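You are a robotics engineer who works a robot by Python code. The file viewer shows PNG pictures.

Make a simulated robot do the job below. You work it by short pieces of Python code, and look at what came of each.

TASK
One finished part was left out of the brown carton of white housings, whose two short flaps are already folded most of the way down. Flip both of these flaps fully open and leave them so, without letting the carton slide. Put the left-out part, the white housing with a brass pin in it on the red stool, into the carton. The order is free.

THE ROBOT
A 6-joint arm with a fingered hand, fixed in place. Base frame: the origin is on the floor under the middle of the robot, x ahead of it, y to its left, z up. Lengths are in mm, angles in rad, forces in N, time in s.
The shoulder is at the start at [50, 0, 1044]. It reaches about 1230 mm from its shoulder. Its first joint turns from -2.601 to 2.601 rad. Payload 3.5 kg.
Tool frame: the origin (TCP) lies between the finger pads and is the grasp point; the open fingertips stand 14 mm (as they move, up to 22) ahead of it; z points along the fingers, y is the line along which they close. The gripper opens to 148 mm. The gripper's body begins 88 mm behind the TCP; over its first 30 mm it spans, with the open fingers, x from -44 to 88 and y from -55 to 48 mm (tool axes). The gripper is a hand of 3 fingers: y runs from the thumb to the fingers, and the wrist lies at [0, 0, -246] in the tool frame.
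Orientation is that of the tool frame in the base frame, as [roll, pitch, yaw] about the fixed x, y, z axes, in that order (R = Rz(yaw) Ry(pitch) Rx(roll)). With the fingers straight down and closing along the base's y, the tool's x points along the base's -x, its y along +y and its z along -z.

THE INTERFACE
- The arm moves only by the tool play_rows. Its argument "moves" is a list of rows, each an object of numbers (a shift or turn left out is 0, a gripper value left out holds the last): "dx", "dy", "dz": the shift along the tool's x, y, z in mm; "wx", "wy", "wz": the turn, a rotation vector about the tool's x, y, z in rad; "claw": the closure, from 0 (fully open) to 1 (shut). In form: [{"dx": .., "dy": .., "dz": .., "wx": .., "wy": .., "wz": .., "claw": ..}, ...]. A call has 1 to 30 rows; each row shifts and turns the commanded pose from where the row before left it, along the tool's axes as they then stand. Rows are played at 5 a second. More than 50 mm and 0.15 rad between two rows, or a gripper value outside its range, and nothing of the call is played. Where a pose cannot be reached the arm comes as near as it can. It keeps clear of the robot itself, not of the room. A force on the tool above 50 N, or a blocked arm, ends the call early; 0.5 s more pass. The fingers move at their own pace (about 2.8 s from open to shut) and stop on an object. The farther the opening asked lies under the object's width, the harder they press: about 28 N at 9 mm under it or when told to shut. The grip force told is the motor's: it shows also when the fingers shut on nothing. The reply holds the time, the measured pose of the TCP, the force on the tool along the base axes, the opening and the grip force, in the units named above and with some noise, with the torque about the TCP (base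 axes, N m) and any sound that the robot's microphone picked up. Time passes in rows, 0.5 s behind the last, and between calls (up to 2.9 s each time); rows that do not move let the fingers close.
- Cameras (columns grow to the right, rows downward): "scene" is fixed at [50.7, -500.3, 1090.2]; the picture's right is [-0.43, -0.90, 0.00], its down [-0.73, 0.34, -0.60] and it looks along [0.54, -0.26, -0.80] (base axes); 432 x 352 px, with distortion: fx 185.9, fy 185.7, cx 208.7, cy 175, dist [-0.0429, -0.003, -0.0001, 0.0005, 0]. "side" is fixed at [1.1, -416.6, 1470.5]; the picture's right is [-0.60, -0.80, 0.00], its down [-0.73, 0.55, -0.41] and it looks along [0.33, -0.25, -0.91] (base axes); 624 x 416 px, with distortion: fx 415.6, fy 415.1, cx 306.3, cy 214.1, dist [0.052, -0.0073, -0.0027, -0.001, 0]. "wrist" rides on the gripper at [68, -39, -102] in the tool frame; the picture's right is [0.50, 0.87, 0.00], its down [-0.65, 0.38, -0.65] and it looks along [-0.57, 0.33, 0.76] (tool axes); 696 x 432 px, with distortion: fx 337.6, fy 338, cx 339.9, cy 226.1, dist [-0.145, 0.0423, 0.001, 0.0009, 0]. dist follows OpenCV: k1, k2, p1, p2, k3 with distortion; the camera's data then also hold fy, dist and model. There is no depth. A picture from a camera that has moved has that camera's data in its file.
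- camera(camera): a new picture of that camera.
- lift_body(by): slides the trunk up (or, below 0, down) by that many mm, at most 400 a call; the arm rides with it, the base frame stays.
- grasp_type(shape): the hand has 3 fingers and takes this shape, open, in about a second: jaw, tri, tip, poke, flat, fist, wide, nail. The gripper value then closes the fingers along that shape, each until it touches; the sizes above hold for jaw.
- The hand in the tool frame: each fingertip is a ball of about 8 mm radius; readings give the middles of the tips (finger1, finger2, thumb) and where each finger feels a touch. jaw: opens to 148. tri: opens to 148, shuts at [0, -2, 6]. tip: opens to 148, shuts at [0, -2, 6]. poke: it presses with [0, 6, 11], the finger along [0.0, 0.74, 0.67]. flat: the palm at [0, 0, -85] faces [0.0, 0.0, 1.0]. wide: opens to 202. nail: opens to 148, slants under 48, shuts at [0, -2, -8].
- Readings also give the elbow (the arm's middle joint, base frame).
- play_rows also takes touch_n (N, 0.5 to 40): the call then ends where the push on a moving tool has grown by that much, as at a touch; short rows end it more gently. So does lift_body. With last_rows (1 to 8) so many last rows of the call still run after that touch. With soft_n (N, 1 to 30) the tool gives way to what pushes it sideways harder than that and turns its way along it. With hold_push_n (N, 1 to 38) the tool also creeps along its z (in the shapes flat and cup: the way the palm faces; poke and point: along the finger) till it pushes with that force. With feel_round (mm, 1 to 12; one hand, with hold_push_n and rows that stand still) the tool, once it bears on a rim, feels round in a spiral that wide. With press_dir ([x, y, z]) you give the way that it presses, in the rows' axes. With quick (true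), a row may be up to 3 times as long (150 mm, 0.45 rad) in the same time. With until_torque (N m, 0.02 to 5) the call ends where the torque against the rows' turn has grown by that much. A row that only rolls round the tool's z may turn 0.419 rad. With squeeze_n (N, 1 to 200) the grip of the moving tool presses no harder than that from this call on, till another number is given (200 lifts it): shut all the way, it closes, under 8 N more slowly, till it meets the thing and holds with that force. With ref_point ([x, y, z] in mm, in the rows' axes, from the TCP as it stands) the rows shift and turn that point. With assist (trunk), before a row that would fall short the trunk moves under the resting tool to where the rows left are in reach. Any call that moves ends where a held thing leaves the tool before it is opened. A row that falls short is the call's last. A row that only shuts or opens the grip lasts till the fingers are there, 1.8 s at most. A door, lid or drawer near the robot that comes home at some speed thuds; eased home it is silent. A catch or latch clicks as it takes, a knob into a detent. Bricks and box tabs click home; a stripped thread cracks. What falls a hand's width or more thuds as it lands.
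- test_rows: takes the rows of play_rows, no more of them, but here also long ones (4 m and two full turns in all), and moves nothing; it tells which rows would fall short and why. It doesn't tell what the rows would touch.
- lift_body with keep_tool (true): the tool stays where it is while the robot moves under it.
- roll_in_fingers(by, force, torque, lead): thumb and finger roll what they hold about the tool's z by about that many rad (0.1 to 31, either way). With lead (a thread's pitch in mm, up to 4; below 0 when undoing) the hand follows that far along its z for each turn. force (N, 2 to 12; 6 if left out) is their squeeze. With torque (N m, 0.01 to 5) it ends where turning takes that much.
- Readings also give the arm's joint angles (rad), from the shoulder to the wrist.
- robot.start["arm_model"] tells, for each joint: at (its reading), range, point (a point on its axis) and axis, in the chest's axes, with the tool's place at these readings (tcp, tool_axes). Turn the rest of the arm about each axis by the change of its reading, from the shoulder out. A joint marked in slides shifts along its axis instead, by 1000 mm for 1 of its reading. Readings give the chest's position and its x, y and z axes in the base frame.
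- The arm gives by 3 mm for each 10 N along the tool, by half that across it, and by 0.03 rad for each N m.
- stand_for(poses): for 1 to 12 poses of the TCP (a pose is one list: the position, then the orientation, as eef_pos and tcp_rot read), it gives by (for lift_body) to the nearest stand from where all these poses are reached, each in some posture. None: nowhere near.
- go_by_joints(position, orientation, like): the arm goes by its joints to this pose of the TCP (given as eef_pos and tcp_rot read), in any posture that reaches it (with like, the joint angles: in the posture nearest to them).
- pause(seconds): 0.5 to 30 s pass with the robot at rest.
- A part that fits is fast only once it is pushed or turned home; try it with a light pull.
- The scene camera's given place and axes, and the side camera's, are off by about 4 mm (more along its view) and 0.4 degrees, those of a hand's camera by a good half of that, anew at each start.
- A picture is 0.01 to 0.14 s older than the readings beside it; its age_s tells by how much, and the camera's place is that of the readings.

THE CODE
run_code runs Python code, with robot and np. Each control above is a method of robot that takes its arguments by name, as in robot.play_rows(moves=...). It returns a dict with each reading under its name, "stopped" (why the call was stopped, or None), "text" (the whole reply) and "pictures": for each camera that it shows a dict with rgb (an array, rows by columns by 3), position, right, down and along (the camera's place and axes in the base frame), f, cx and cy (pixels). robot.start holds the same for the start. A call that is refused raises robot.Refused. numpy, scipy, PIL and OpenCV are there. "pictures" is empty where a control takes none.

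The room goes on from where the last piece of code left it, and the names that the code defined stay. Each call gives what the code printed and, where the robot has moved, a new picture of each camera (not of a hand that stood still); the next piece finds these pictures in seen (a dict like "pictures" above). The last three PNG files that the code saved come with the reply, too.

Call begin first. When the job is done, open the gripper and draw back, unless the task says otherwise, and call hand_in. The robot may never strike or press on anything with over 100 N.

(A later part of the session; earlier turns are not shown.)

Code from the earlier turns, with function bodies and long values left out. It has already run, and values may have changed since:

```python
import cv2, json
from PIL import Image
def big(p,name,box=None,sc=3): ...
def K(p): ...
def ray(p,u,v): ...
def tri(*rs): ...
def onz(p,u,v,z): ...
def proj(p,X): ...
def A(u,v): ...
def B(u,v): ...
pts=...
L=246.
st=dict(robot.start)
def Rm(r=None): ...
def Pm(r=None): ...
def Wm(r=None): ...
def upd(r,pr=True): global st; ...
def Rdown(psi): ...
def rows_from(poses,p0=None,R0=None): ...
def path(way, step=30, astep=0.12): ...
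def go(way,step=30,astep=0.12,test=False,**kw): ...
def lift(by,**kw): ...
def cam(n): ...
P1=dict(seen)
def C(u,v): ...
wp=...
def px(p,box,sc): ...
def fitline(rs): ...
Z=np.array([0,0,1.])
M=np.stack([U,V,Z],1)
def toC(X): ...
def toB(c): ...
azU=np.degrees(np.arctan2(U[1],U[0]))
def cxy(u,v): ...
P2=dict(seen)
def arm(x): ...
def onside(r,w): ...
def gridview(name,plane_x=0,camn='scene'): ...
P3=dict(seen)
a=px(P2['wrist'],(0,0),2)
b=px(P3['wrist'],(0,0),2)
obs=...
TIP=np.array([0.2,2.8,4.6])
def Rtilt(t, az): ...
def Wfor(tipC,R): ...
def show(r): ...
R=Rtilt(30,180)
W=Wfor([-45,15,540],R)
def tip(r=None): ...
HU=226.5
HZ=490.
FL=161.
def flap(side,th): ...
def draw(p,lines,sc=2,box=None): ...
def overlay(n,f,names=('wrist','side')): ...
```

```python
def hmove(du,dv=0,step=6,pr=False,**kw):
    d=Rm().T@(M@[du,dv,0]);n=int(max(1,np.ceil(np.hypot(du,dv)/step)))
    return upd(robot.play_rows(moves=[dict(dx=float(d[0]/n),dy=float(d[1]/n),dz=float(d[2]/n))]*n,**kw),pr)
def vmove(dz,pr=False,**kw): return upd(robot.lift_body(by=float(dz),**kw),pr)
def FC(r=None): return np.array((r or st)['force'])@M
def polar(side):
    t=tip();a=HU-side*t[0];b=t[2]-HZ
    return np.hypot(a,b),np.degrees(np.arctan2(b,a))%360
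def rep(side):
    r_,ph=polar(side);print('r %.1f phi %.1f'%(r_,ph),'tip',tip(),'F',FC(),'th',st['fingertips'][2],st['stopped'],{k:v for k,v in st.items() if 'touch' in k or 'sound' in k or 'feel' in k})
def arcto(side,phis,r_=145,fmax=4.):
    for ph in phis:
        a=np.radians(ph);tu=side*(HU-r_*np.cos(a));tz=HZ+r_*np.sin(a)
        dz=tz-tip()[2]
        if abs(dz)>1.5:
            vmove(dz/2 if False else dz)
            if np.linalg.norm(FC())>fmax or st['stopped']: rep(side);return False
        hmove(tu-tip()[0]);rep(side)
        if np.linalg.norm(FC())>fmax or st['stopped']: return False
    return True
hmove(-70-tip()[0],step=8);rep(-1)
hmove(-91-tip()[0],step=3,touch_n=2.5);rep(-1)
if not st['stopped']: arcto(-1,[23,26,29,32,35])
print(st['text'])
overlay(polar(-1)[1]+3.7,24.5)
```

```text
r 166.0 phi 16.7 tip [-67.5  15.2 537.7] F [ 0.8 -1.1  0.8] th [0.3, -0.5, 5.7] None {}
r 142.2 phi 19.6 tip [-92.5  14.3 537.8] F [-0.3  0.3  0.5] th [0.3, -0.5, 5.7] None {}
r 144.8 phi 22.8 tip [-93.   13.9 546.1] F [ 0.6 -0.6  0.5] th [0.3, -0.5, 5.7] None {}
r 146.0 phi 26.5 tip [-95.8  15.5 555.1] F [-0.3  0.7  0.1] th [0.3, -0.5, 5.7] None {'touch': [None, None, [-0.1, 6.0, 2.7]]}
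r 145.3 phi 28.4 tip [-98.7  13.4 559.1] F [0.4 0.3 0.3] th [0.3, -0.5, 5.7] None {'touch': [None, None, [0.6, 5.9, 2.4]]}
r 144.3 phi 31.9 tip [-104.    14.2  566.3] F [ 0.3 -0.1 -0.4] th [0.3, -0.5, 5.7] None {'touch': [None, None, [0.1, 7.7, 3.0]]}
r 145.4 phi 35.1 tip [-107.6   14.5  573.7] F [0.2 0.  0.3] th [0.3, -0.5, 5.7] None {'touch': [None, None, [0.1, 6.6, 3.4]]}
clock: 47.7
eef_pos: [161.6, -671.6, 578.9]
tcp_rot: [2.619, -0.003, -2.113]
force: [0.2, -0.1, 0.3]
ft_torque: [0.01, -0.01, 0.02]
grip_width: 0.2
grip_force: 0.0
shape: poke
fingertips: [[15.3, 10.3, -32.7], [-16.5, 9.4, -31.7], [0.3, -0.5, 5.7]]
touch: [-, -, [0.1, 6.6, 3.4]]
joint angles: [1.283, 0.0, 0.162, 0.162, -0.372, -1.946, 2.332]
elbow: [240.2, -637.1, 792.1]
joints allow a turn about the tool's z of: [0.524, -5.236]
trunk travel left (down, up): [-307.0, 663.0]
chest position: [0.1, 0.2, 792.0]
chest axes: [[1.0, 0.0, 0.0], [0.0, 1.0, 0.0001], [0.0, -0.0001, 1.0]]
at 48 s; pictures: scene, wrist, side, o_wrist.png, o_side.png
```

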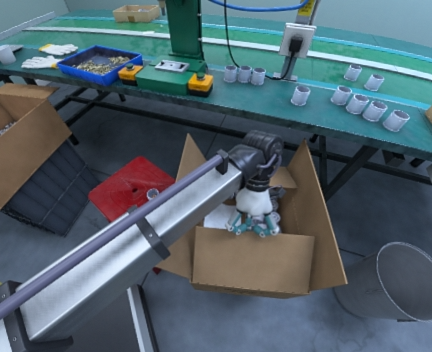

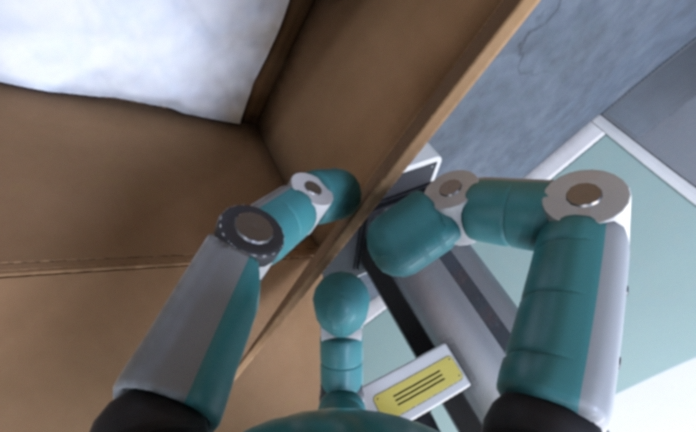

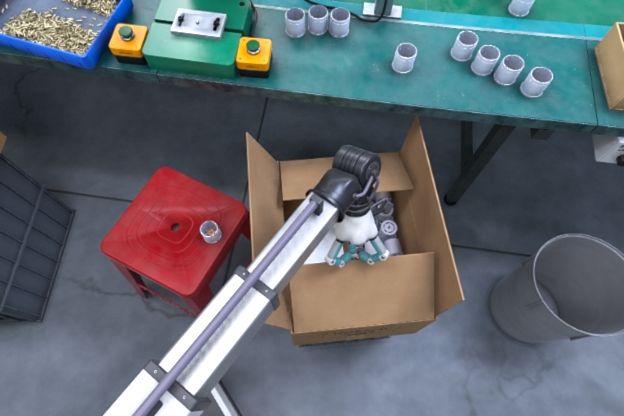

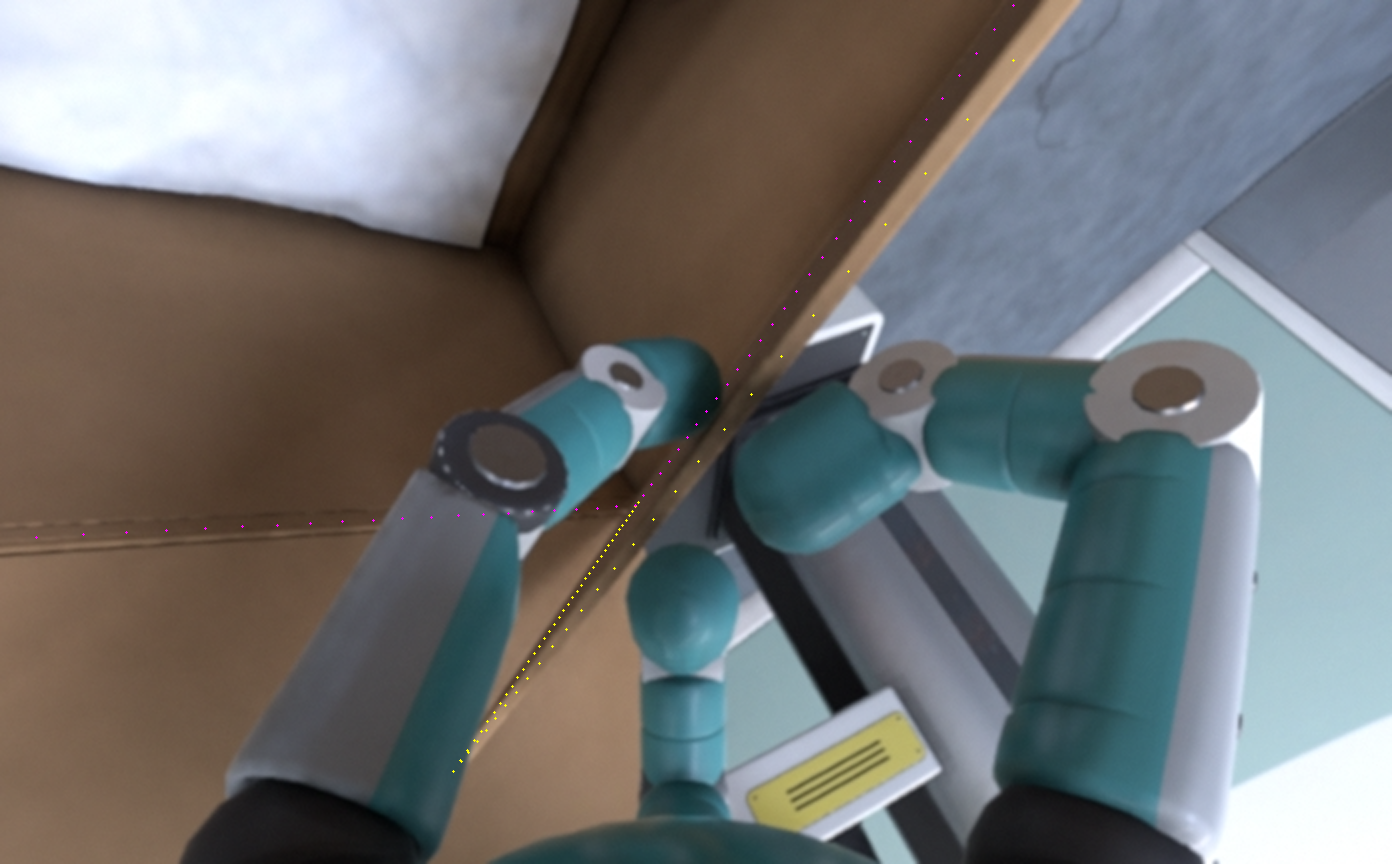

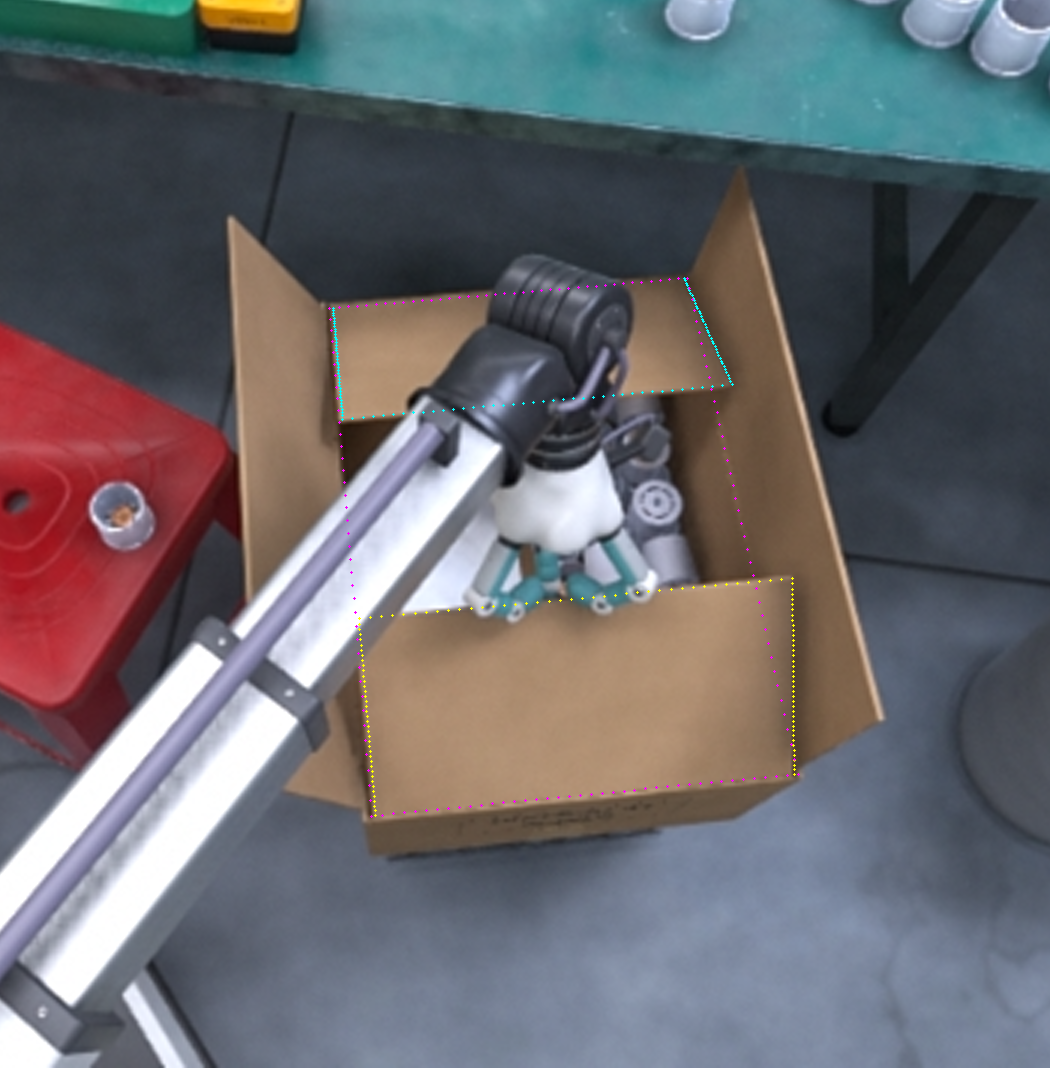

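```python
ok=arcto(-1,list(np.arange(38,60,3))+[63,67,72,78,85,92,98],r_=145,fmax=3.5);print(ok)
overlay(polar(-1)[1]+3.7,24.5)
```

```text
r 145.4 phi 38.1 tip [-112.    15.1  579.6] F [1.2 0.3 0.4] th [0.3, -0.5, 5.7] None {'touch': [None, None, [-0.7, 7.2, 4.3]]}
r 143.1 phi 41.0 tip [-118.6   13.1  583.9] F [ 0.4 -0.6 -0.2] th [0.3, -0.5, 5.7] None {'touch': [None, None, [-0.1, 7.1, 3.8]]}
r 146.1 phi 44.4 tip [-122.1   16.4  592.2] F [0.6 0.1 0.7] th [0.3, -0.5, 5.7] None {}
r 144.4 phi 47.1 tip [-128.2   15.9  595.8] F [-0.1 -0.1  0.1] th [0.3, -0.5, 5.7] None {'touch': [None, None, [0.2, 6.5, 5.1]]}
r 144.6 phi 49.7 tip [-132.9   15.   600.2] F [0.1 0.9 0.2] th [0.3, -0.5, 5.7] None {'touch': [None, None, [0.2, 7.6, 5.8]]}
r 145.8 phi 52.7 tip [-138.2   15.8  606. ] F [-0.3  0.7 -0.6] th [0.3, -0.5, 5.7] None {'touch': [None, None, [-0.3, 6.7, 6.0]]}
r 145.2 phi 55.8 tip [-144.8   16.3  610. ] F [-0.3  0.9 -0.1] th [0.3, -0.5, 5.7] None {'touch': [None, None, [-0.2, 8.9, 6.2]]}
r 143.8 phi 59.4 tip [-153.4   16.6  613.8] F [-0.3 -0.3 -0.4] th [0.3, -0.5, 5.7] None {}
r 145.3 phi 63.3 tip [-161.2   17.6  619.8] F [-0.6 -0.   0.1] th [0.3, -0.5, 5.7] None {'touch': [None, None, [0.2, 7.0, 7.6]]}
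r 146.3 phi 66.1 tip [-167.3   16.7  623.8] F [-0.3 -0.3  0.1] th [0.3, -0.5, 5.7] None {'touch': [None, None, [0.1, 6.5, 6.8]]}
r 143.8 phi 72.2 tip [-182.5   17.4  626.9] F [0.7 0.2 0.2] th [0.3, -0.5, 5.7] None {'touch': [None, None, [0.5, 6.9, 7.8]]}
r 146.1 phi 78.0 tip [-196.1   17.5  632.9] F [ 0.  -0.8  0.1] th [0.3, -0.5, 5.7] None {'touch': [None, None, [0.0, 7.7, 8.7]]}
r 144.7 phi 85.1 tip [-214.3   15.8  634.2] F [0.3 0.5 0.7] th [0.3, -0.5, 5.7] None {}
r 144.2 phi 91.9 tip [-231.2   18.3  634.1] F [0.8 0.  0. ] th [0.3, -0.5, 5.7] None {}
r 145.4 phi 98.1 tip [-247.1   16.5  633.9] F [ 0.1  0.1 -0.2] th [0.3, -0.5, 5.7] None {}
True
at 68 s; pictures: scene, wrist, side, o_wrist.png, o_side.png
```

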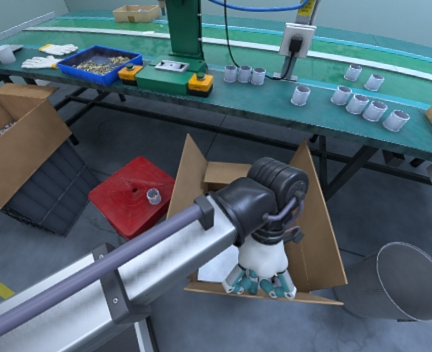

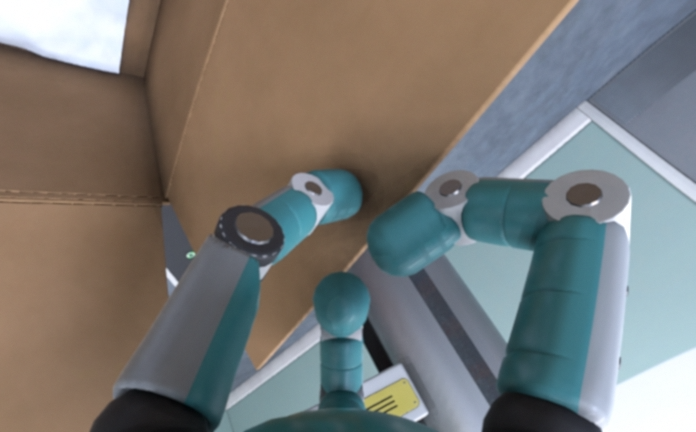

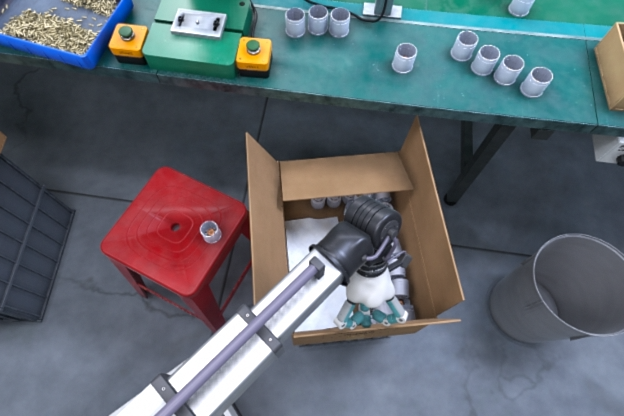

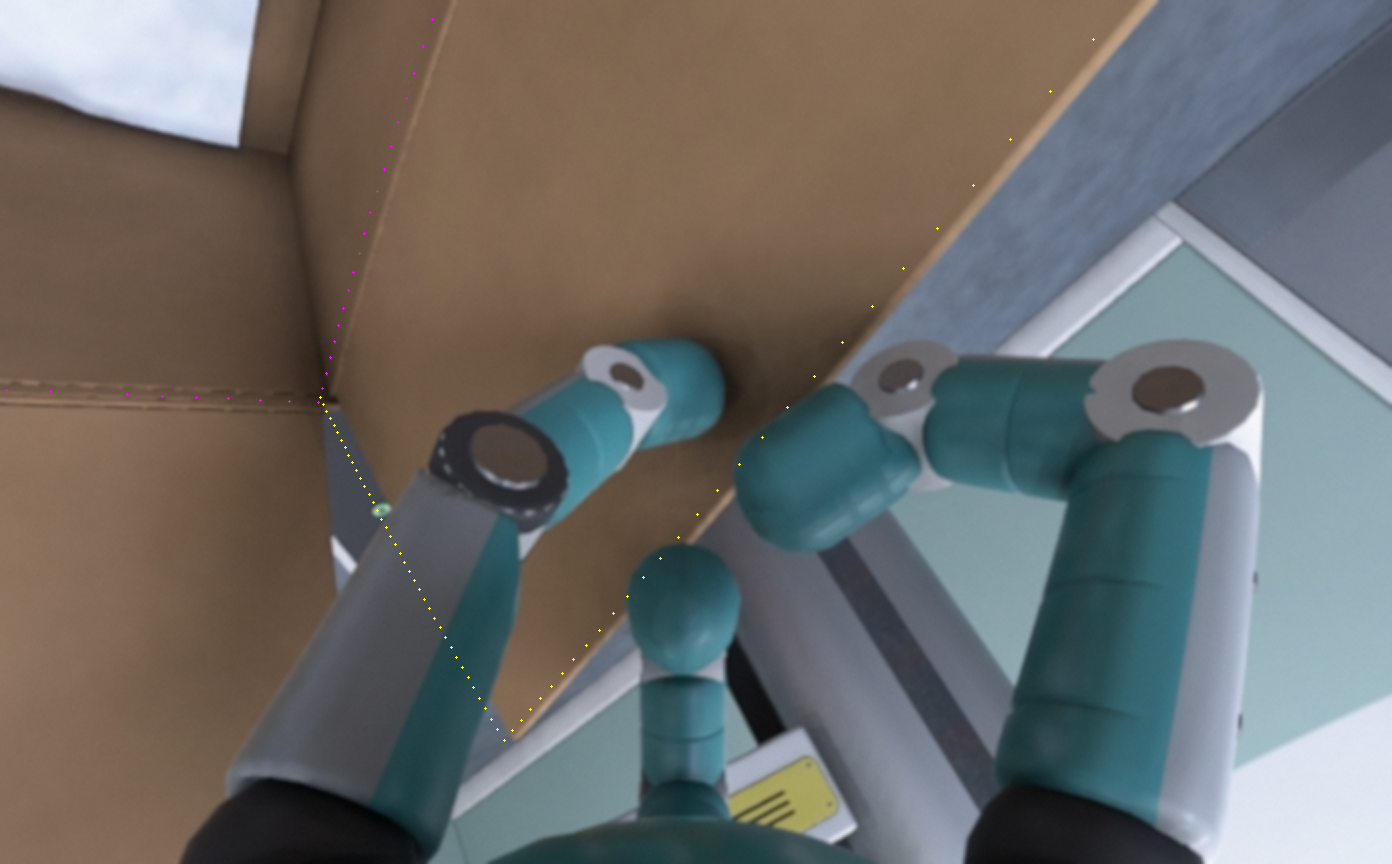

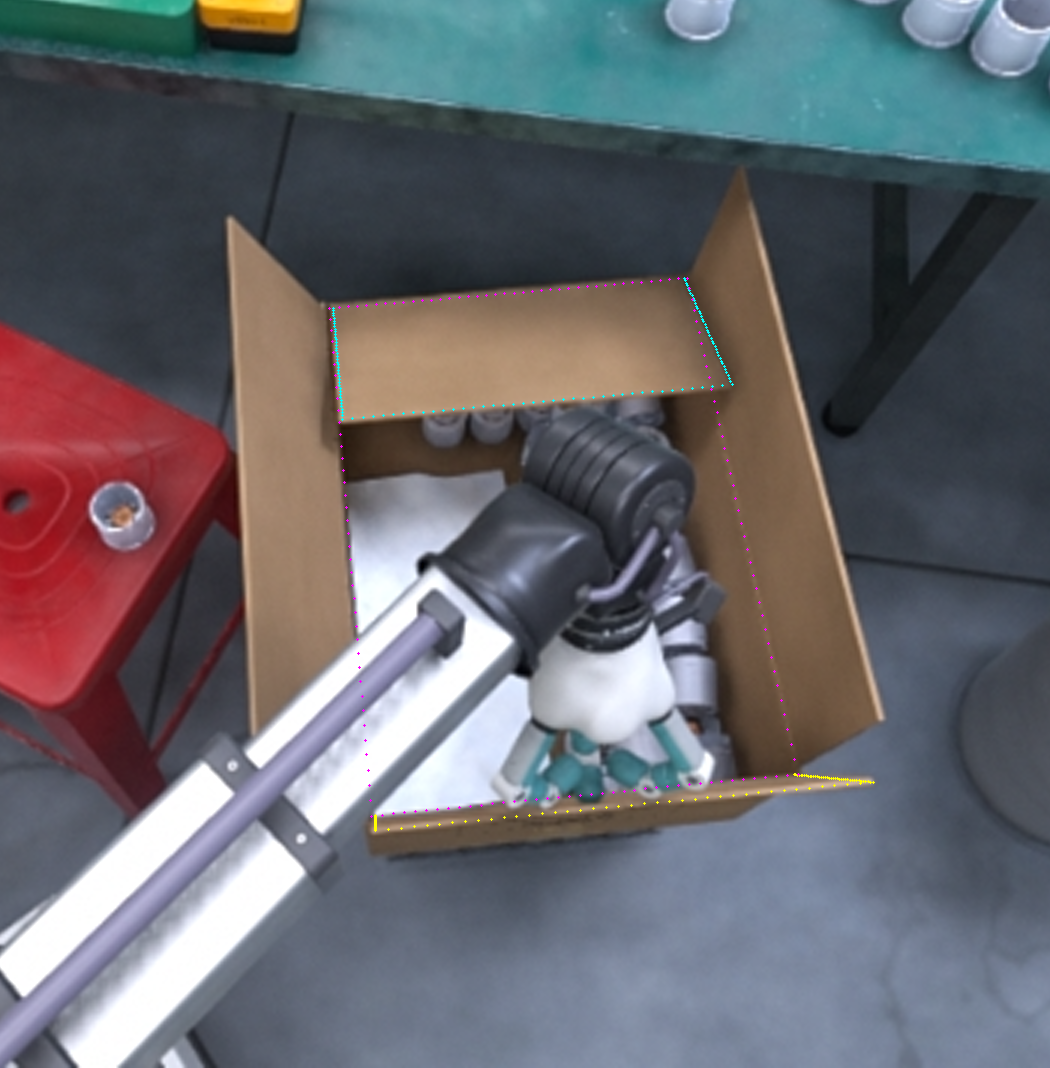

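```python
def arcout(side,phis,r_=138,fmax=2.5):
    for ph in phis:
        a=np.radians(ph);tu=side*(HU-r_*np.cos(a));tz=HZ+r_*np.sin(a)
        if abs(tu-tip()[0])>1.5:
            hmove(tu-tip()[0],step=4)
            if np.linalg.norm(FC())>fmax or st['stopped']: rep(side);return False
        dz=tz-tip()[2]
        if abs(dz)>1.5: vmove(dz)
        rep(side)
        if np.linalg.norm(FC())>fmax or st['stopped']: return False
    return True
ok=arcout(-1,np.arange(102,140,3));print(ok)
overlay(polar(-1)[1]+4.5,24.5)
```

```text
r 135.7 phi 101.5 tip [-253.5   17.3  623. ] F [ 0.3 -0.4  0.6] th [0.3, -0.5, 5.7] None {}
r 138.0 phi 105.7 tip [-263.9   16.2  622.8] F [ 0.7 -0.3  0.6] th [0.3, -0.5, 5.7] None {}
r 137.5 phi 108.0 tip [-269.    16.6  620.8] F [ 0.8 -0.3 -0.1] th [0.3, -0.5, 5.7] None {}
r 137.2 phi 111.1 tip [-275.8   16.9  618. ] F [0.6 0.  0.2] th [0.3, -0.5, 5.7] None {}
r 138.7 phi 113.8 tip [-282.4   16.9  616.9] F [-0.1 -0.1  0.2] th [0.3, -0.5, 5.7] None {}
r 137.6 phi 116.9 tip [-288.8   18.   612.7] F [ 0.2  0.5 -0.1] th [0.3, -0.5, 5.7] None {}
r 138.8 phi 120.0 tip [-295.9   18.   610.2] F [ 0.3 -0.4  0.5] th [0.3, -0.5, 5.7] None {}
r 137.0 phi 122.8 tip [-300.6   18.4  605.2] F [0.5 0.1 0.2] th [0.3, -0.5, 5.7] None {}
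r 138.3 phi 126.8 tip [-309.3   16.8  600.7] F [-0.2 -0.2 -0.6] th [0.3, -0.5, 5.7] None {}
r 137.0 phi 129.0 tip [-312.7   16.   596.5] F [-0.4  0.2  0. ] th [0.3, -0.5, 5.7] None {}
r 138.6 phi 132.6 tip [-320.4   17.5  592. ] F [ 0.8  0.1 -0.1] th [0.3, -0.5, 5.7] None {}
r 137.4 phi 135.4 tip [-324.4   16.9  586.5] F [-0.2 -0.5 -0.3] th [0.3, -0.5, 5.7] None {}
r 136.5 phi 138.6 tip [-328.9   18.3  580.2] F [ 0.6 -0.1  0.1] th [0.3, -0.5, 5.7] None {}
True
at 85 s; pictures: scene, wrist, side, o_wrist.png, o_side.png
```

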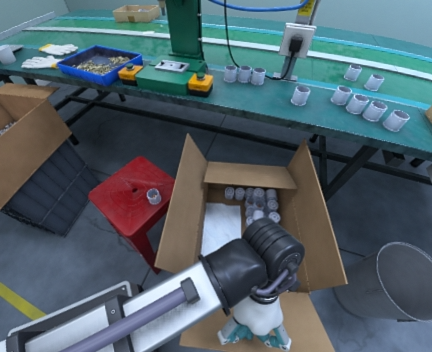

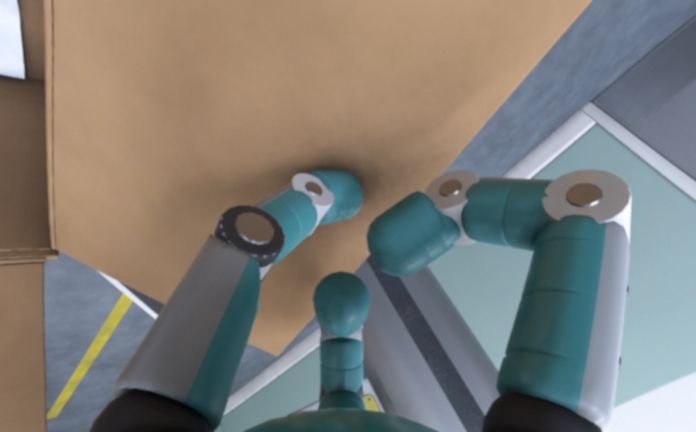

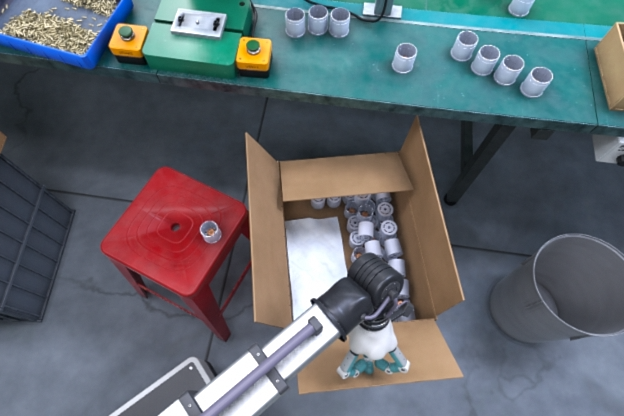

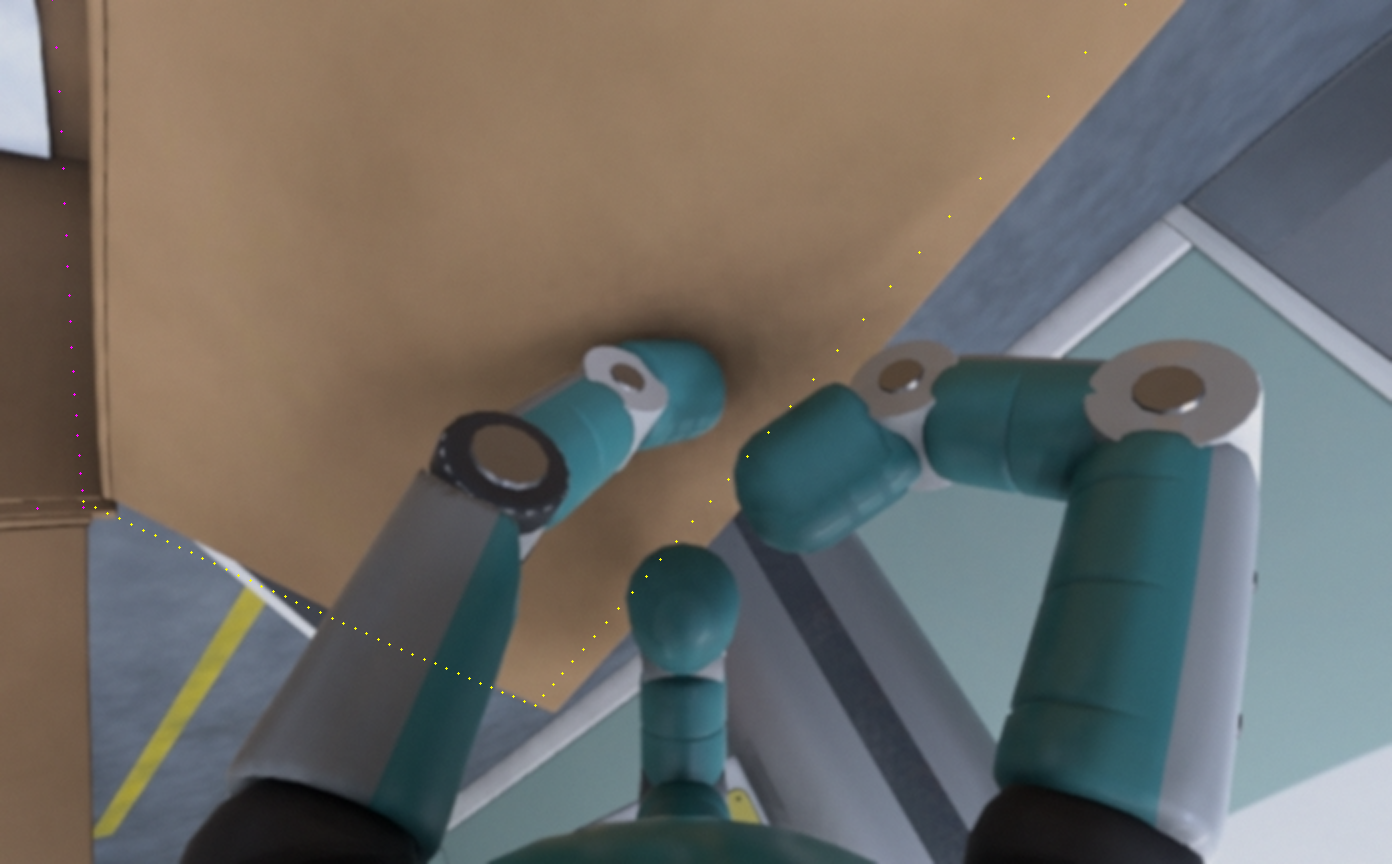

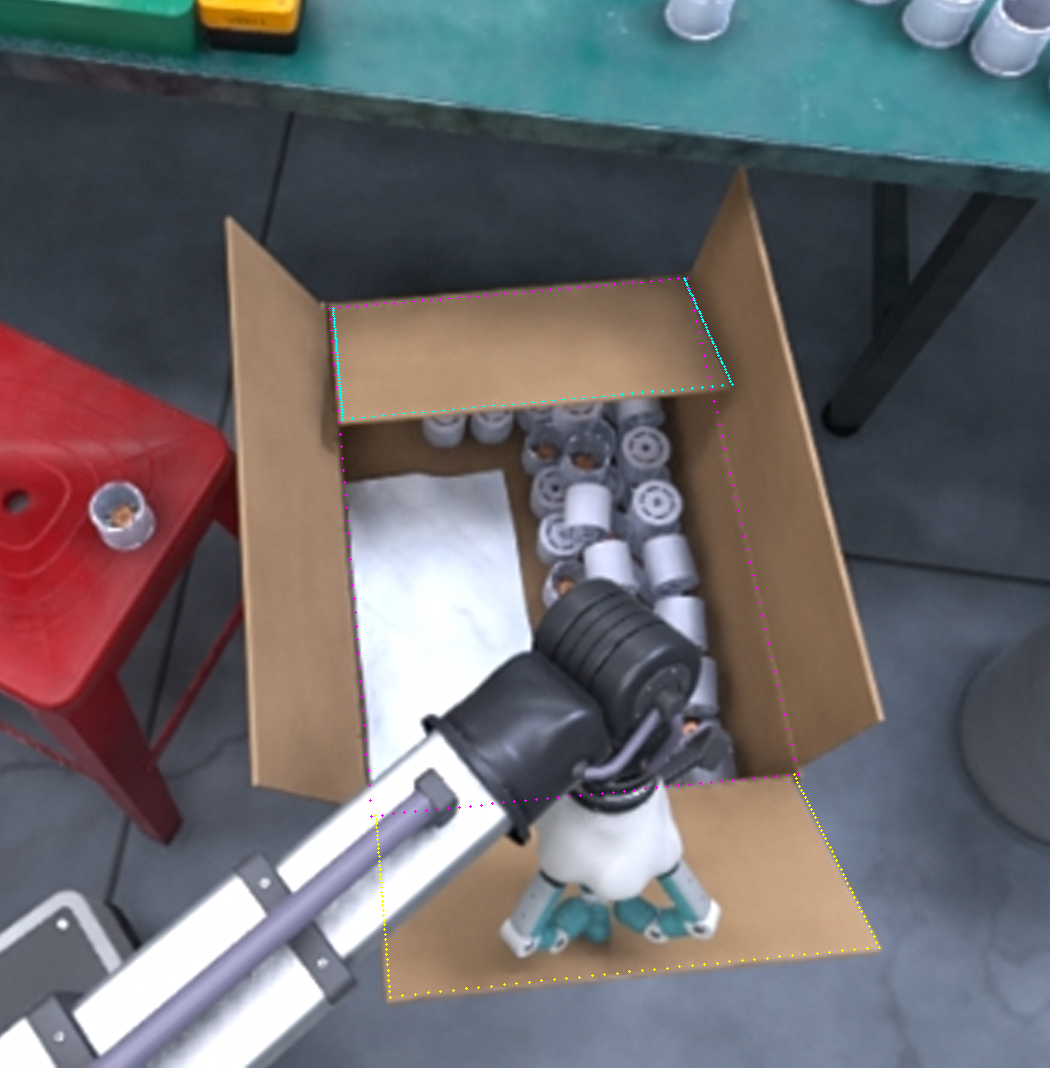

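```python
def arcdown(side,phis,r_=138,fmax=2.2):
    for ph in phis:
        a=np.radians(ph);tu=side*(HU-r_*np.cos(a));tz=HZ+r_*np.sin(a)
        if abs(tu-tip()[0])>2.5:
            hmove(tu-tip()[0],step=3)
            if np.linalg.norm(FC())>fmax or st['stopped']: rep(side);return False
        dz=tz-tip()[2]
        if abs(dz)>1.5: vmove(dz,touch_n=1.8)
        rep(side)
        if np.linalg.norm(FC())>fmax or st['stopped']: return False
    return True
ok=arcdown(-1,np.arange(141,179,2));print(ok)
overlay(polar(-1)[1]+4.5,24.5)
```

```text
r 137.7 phi 140.9 tip [-333.3   16.5  576.8] F [-0.3  0.7 -0.4] th [0.3, -0.5, 5.7] None {}
r 139.0 phi 142.4 tip [-336.6   18.2  574.9] F [ 0.   0.4 -0.4] th [0.3, -0.5, 5.7] None {}
r 137.6 phi 145.3 tip [-339.6   18.   568.3] F [-0.6 -0.6  0.3] th [0.3, -0.5, 5.7] None {}
r 138.4 phi 146.3 tip [-341.6   18.2  566.8] F [ 0.5 -0.5 -0.4] th [0.3, -0.5, 5.7] None {}
r 137.2 phi 148.9 tip [-344.    20.2  560.9] F [-0.1 -0.8  0. ] th [0.3, -0.5, 5.7] None {}
r 139.8 phi 150.7 tip [-348.4   19.2  558.4] F [ 0.4  0.3 -0.2] th [0.3, -0.5, 5.7] None {}
r 138.1 phi 153.2 tip [-349.7   20.1  552.3] F [0.  0.7 0.2] th [0.3, -0.5, 5.7] None {}
r 134.6 phi 154.5 tip [-348.1   19.2  547.9] F [0.6 0.2 0.2] th [0.3, -0.5, 5.7] None {}
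r 138.9 phi 157.5 tip [-354.8   18.5  543.2] F [ 0.5  0.4 -0.1] th [0.3, -0.5, 5.7] None {}
r 137.5 phi 158.0 tip [-354.    19.2  541.4] F [ 0.5 -0.  -0.3] th [0.3, -0.5, 5.7] None {}
r 138.7 phi 160.7 tip [-357.4   19.6  535.8] F [ 0.4 -1.  -0.3] th [0.3, -0.5, 5.7] None {}
r 136.9 phi 162.5 tip [-357.1   19.8  531.1] F [ 0.3 -0.2 -0.2] th [0.3, -0.5, 5.7] None {}
r 138.0 phi 164.3 tip [-359.4   19.7  527.3] F [-0.1  0.2 -0.9] th [0.3, -0.5, 5.7] None {}
r 136.5 phi 166.7 tip [-359.4   20.8  521.3] F [ 0.4 -0.8  0.4] th [0.3, -0.5, 5.7] None {}
r 138.7 phi 169.5 tip [-362.9   19.2  515.3] F [-0.4 -0.1  0. ] th [0.3, -0.5, 5.7] None {}
r 138.1 phi 170.6 tip [-362.8   20.6  512.5] F [-0.2  0.1  0. ] th [0.3, -0.5, 5.7] None {}
r 137.2 phi 173.4 tip [-362.7   19.9  505.8] F [0.6 0.2 0.1] th [0.3, -0.5, 5.7] None {}
r 135.5 phi 174.6 tip [-361.4   19.9  502.8] F [-0.2  0.3  0.4] th [0.3, -0.5, 5.7] None {}
r 138.3 phi 176.8 tip [-364.6   19.9  497.7] F [-0.3  0.4 -0.6] th [0.3, -0.5, 5.7] None {}
True
at 108 s; pictures: scene, wrist, side, o_wrist.png, o_side.png
```

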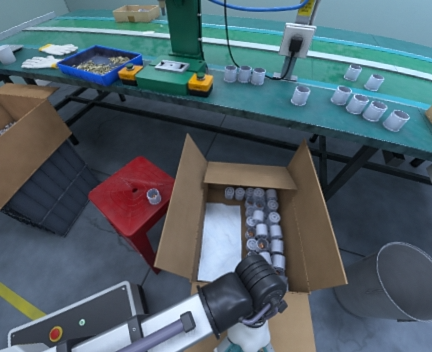

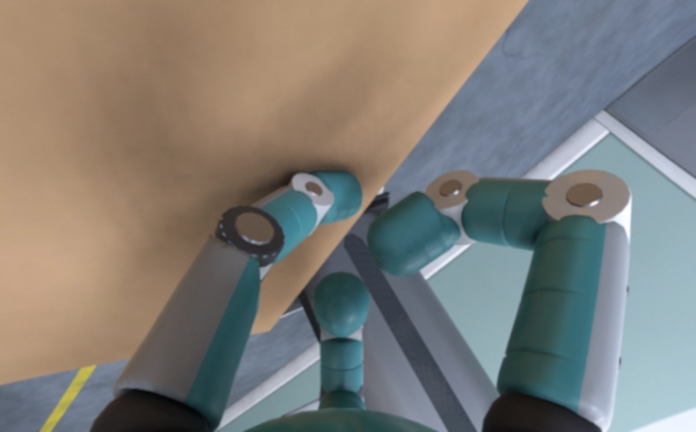

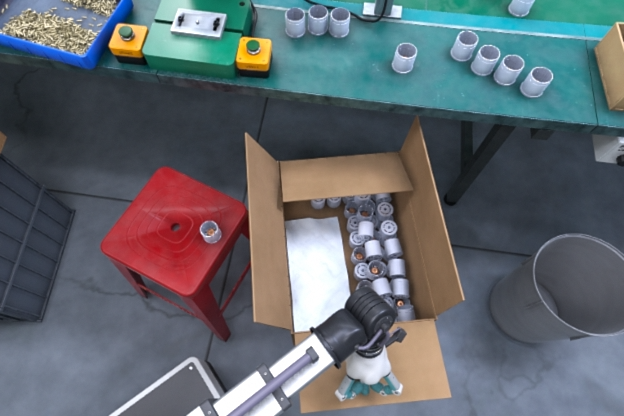

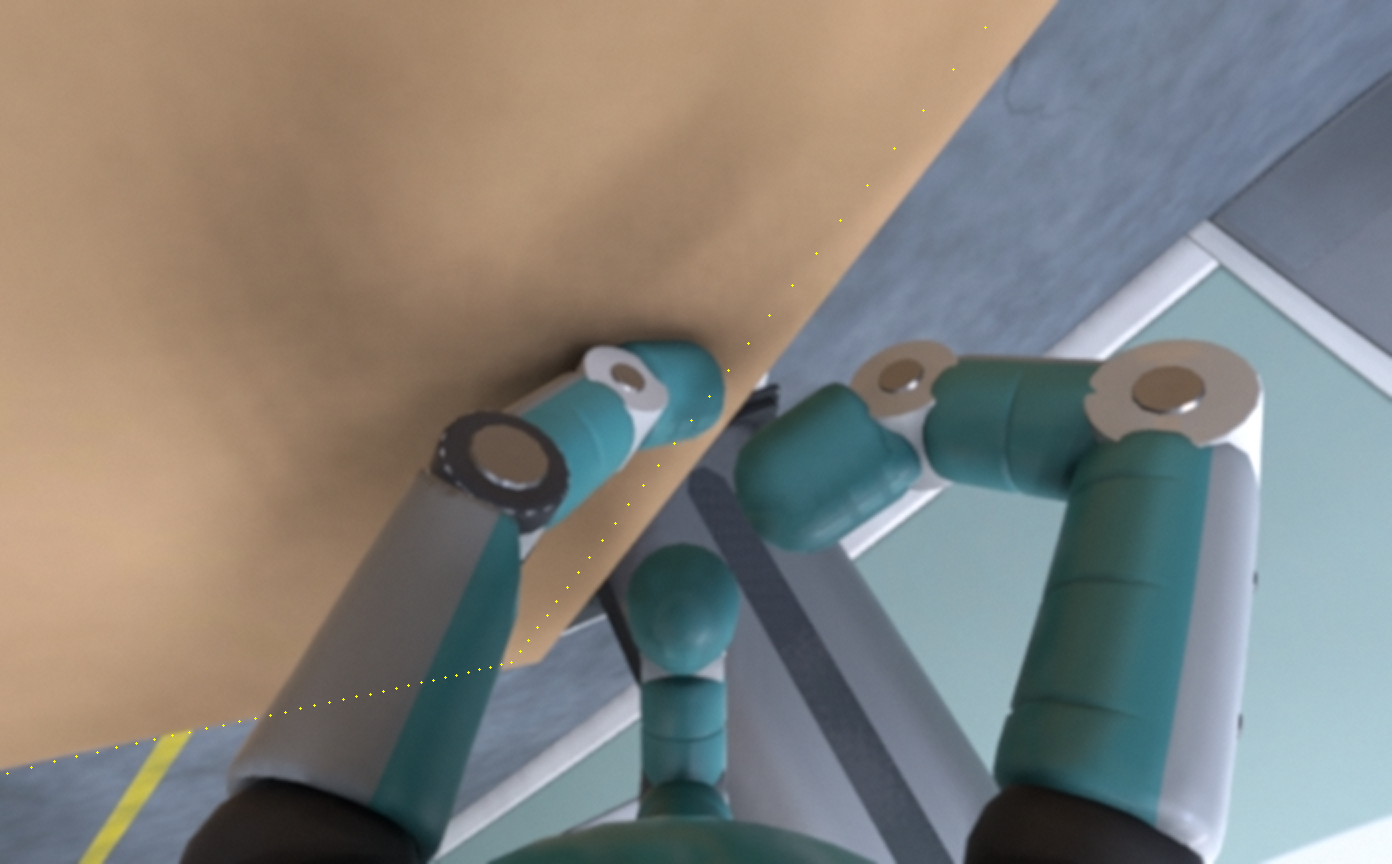

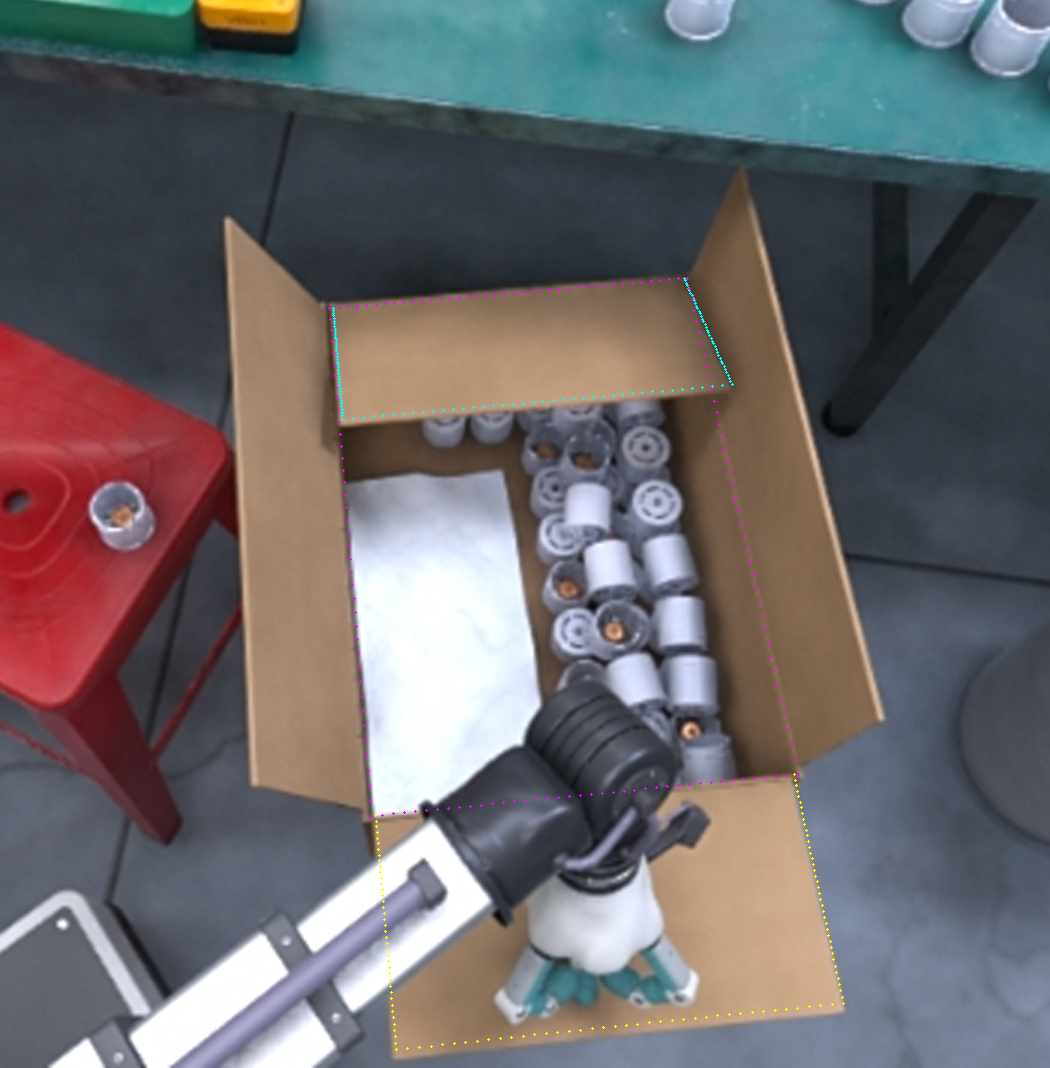

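```python
vmove(40);rep(-1)
overlay(181,23,names=('side',))
vmove(925-Wm()[2]);rep(-1)
go([(cxy(-100,60),Rdown(azU-180))])
go([(cxy(-100,60),Rdown(azU-90)),(cxy(-100,60),Rdown(azU))])
R=Rtilt(45,0);W=Wfor([35,60,540],R);print(toC(W))
go([(W[:2],R)])
print('foot',toC(onz(P1['side'],450,203,0)),toC(onz(P1['scene'],322,197,0)))
```

```text
r 146.4 phi 160.8 tip [-364.8   20.6  538.2] F [-0.5  0.9 -0.3] th [0.3, -0.5, 5.7] None {}
r 257.7 phi 122.9 tip [-366.4   19.7  706.4] F [-0.6  0.4  0.6] th [0.3, -0.5, 5.7] None {}
t 113.2 tip [-98.1  60.5 673.1] W [-97.   62.1 924.8] F [-0.4 -0.1 -0.1] T [-0.03, 0.01, -0.01] w 0.2 q [-0.009, -1.571, 2.335] stop None {}
t 119.1 tip [-99.6  59.6 671.5] W [-100.7   58.8  923.2] F [ 0.2 -0.2 -0.3] T [0.0, 0.05, -0.02] w 0.2 q [0.007, -1.567, -0.815] stop None {}
[-144.2   59.8  715.2]
t 121.2 tip [ 32.   61.5 743.9] W [-145.3   61.4  922.6] F [ 0.1  0.4 -0.2] T [0.0, 0.0, -0.02] w 0.2 q [0.646, -1.093, -1.028] stop None {}
foot [ 276.5 -477.6    0. ] [ 410.7 -601.1    0. ]
at 121 s; pictures: scene, wrist, side, o_side.png
```

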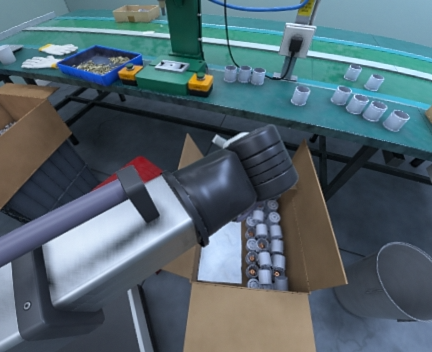

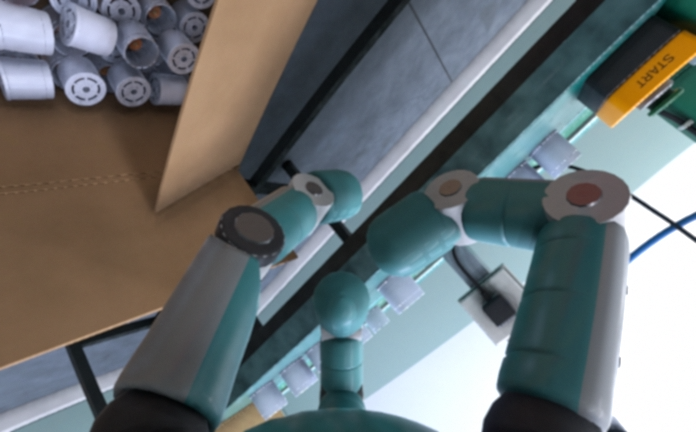

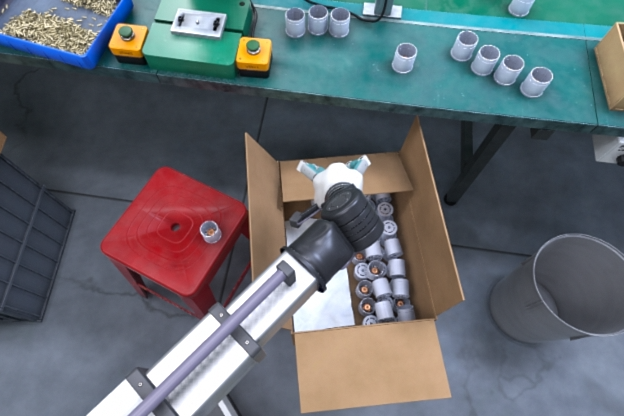

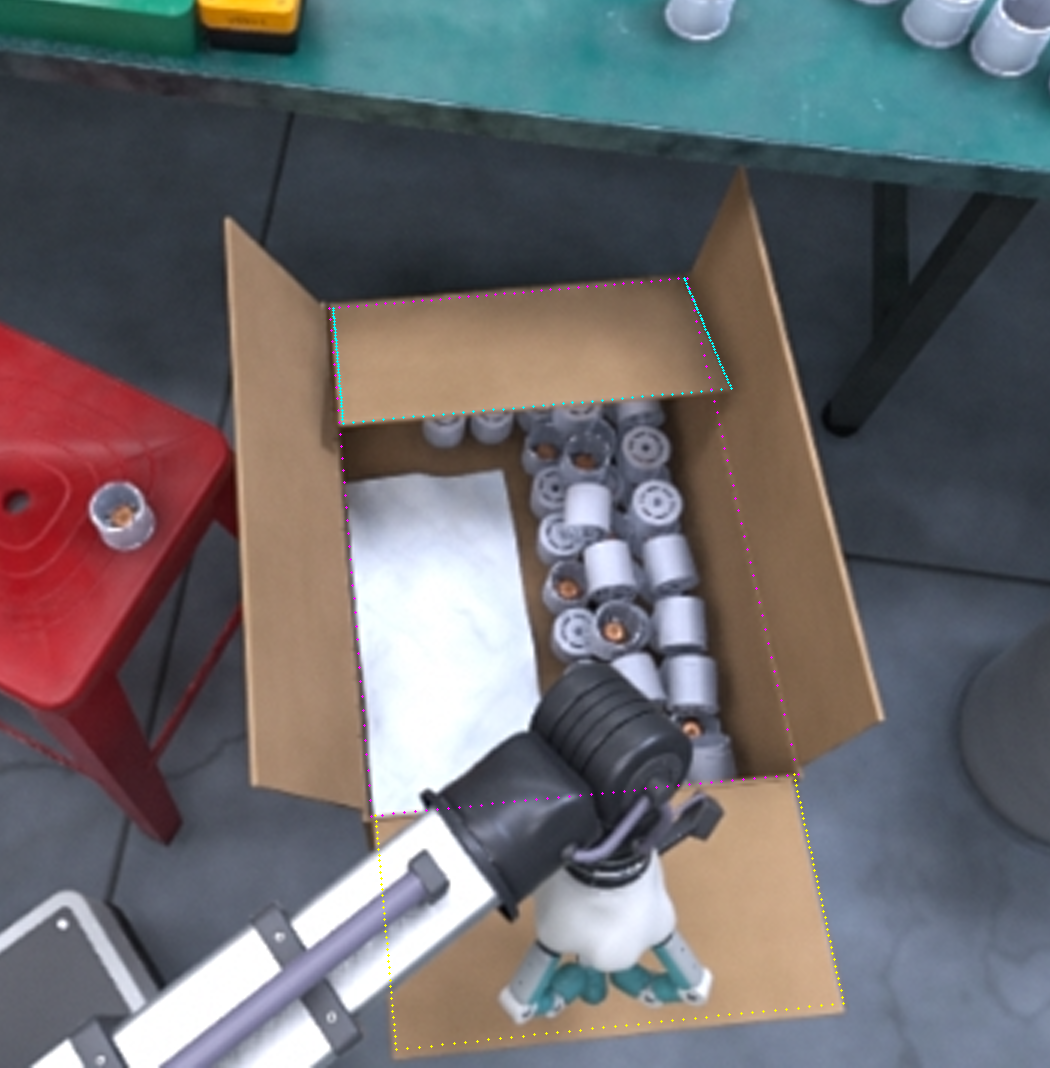

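```python
P4=dict(seen)
vmove(-130);rep(1)
P5={'wrist':cam('wrist')}
def benchline(uu0,z): return [(uu0+0.246*v,v,z) for v in(-400,-200,0,200,400)]
for nm,p in(('a.png',P4['wrist']),('b.png',P5['wrist'])):
    im=draw(p,[(benchline(209,752),(255,255,0)),(benchline(209,720),(255,0,0)),(flap(1,23),(0,255,255))],2)
    im=(255*(im/255.)**0.7).astype(np.uint8);Image.fromarray(im).save(nm)
```

```text
r 229.9 phi 32.8 tip [ 33.3  60.8 614.6] F [-0.5 -0.3 -1. ] th [0.3, -0.5, 5.7] None {}
at 123 s; pictures: scene, wrist, side, a.png, b.png
```

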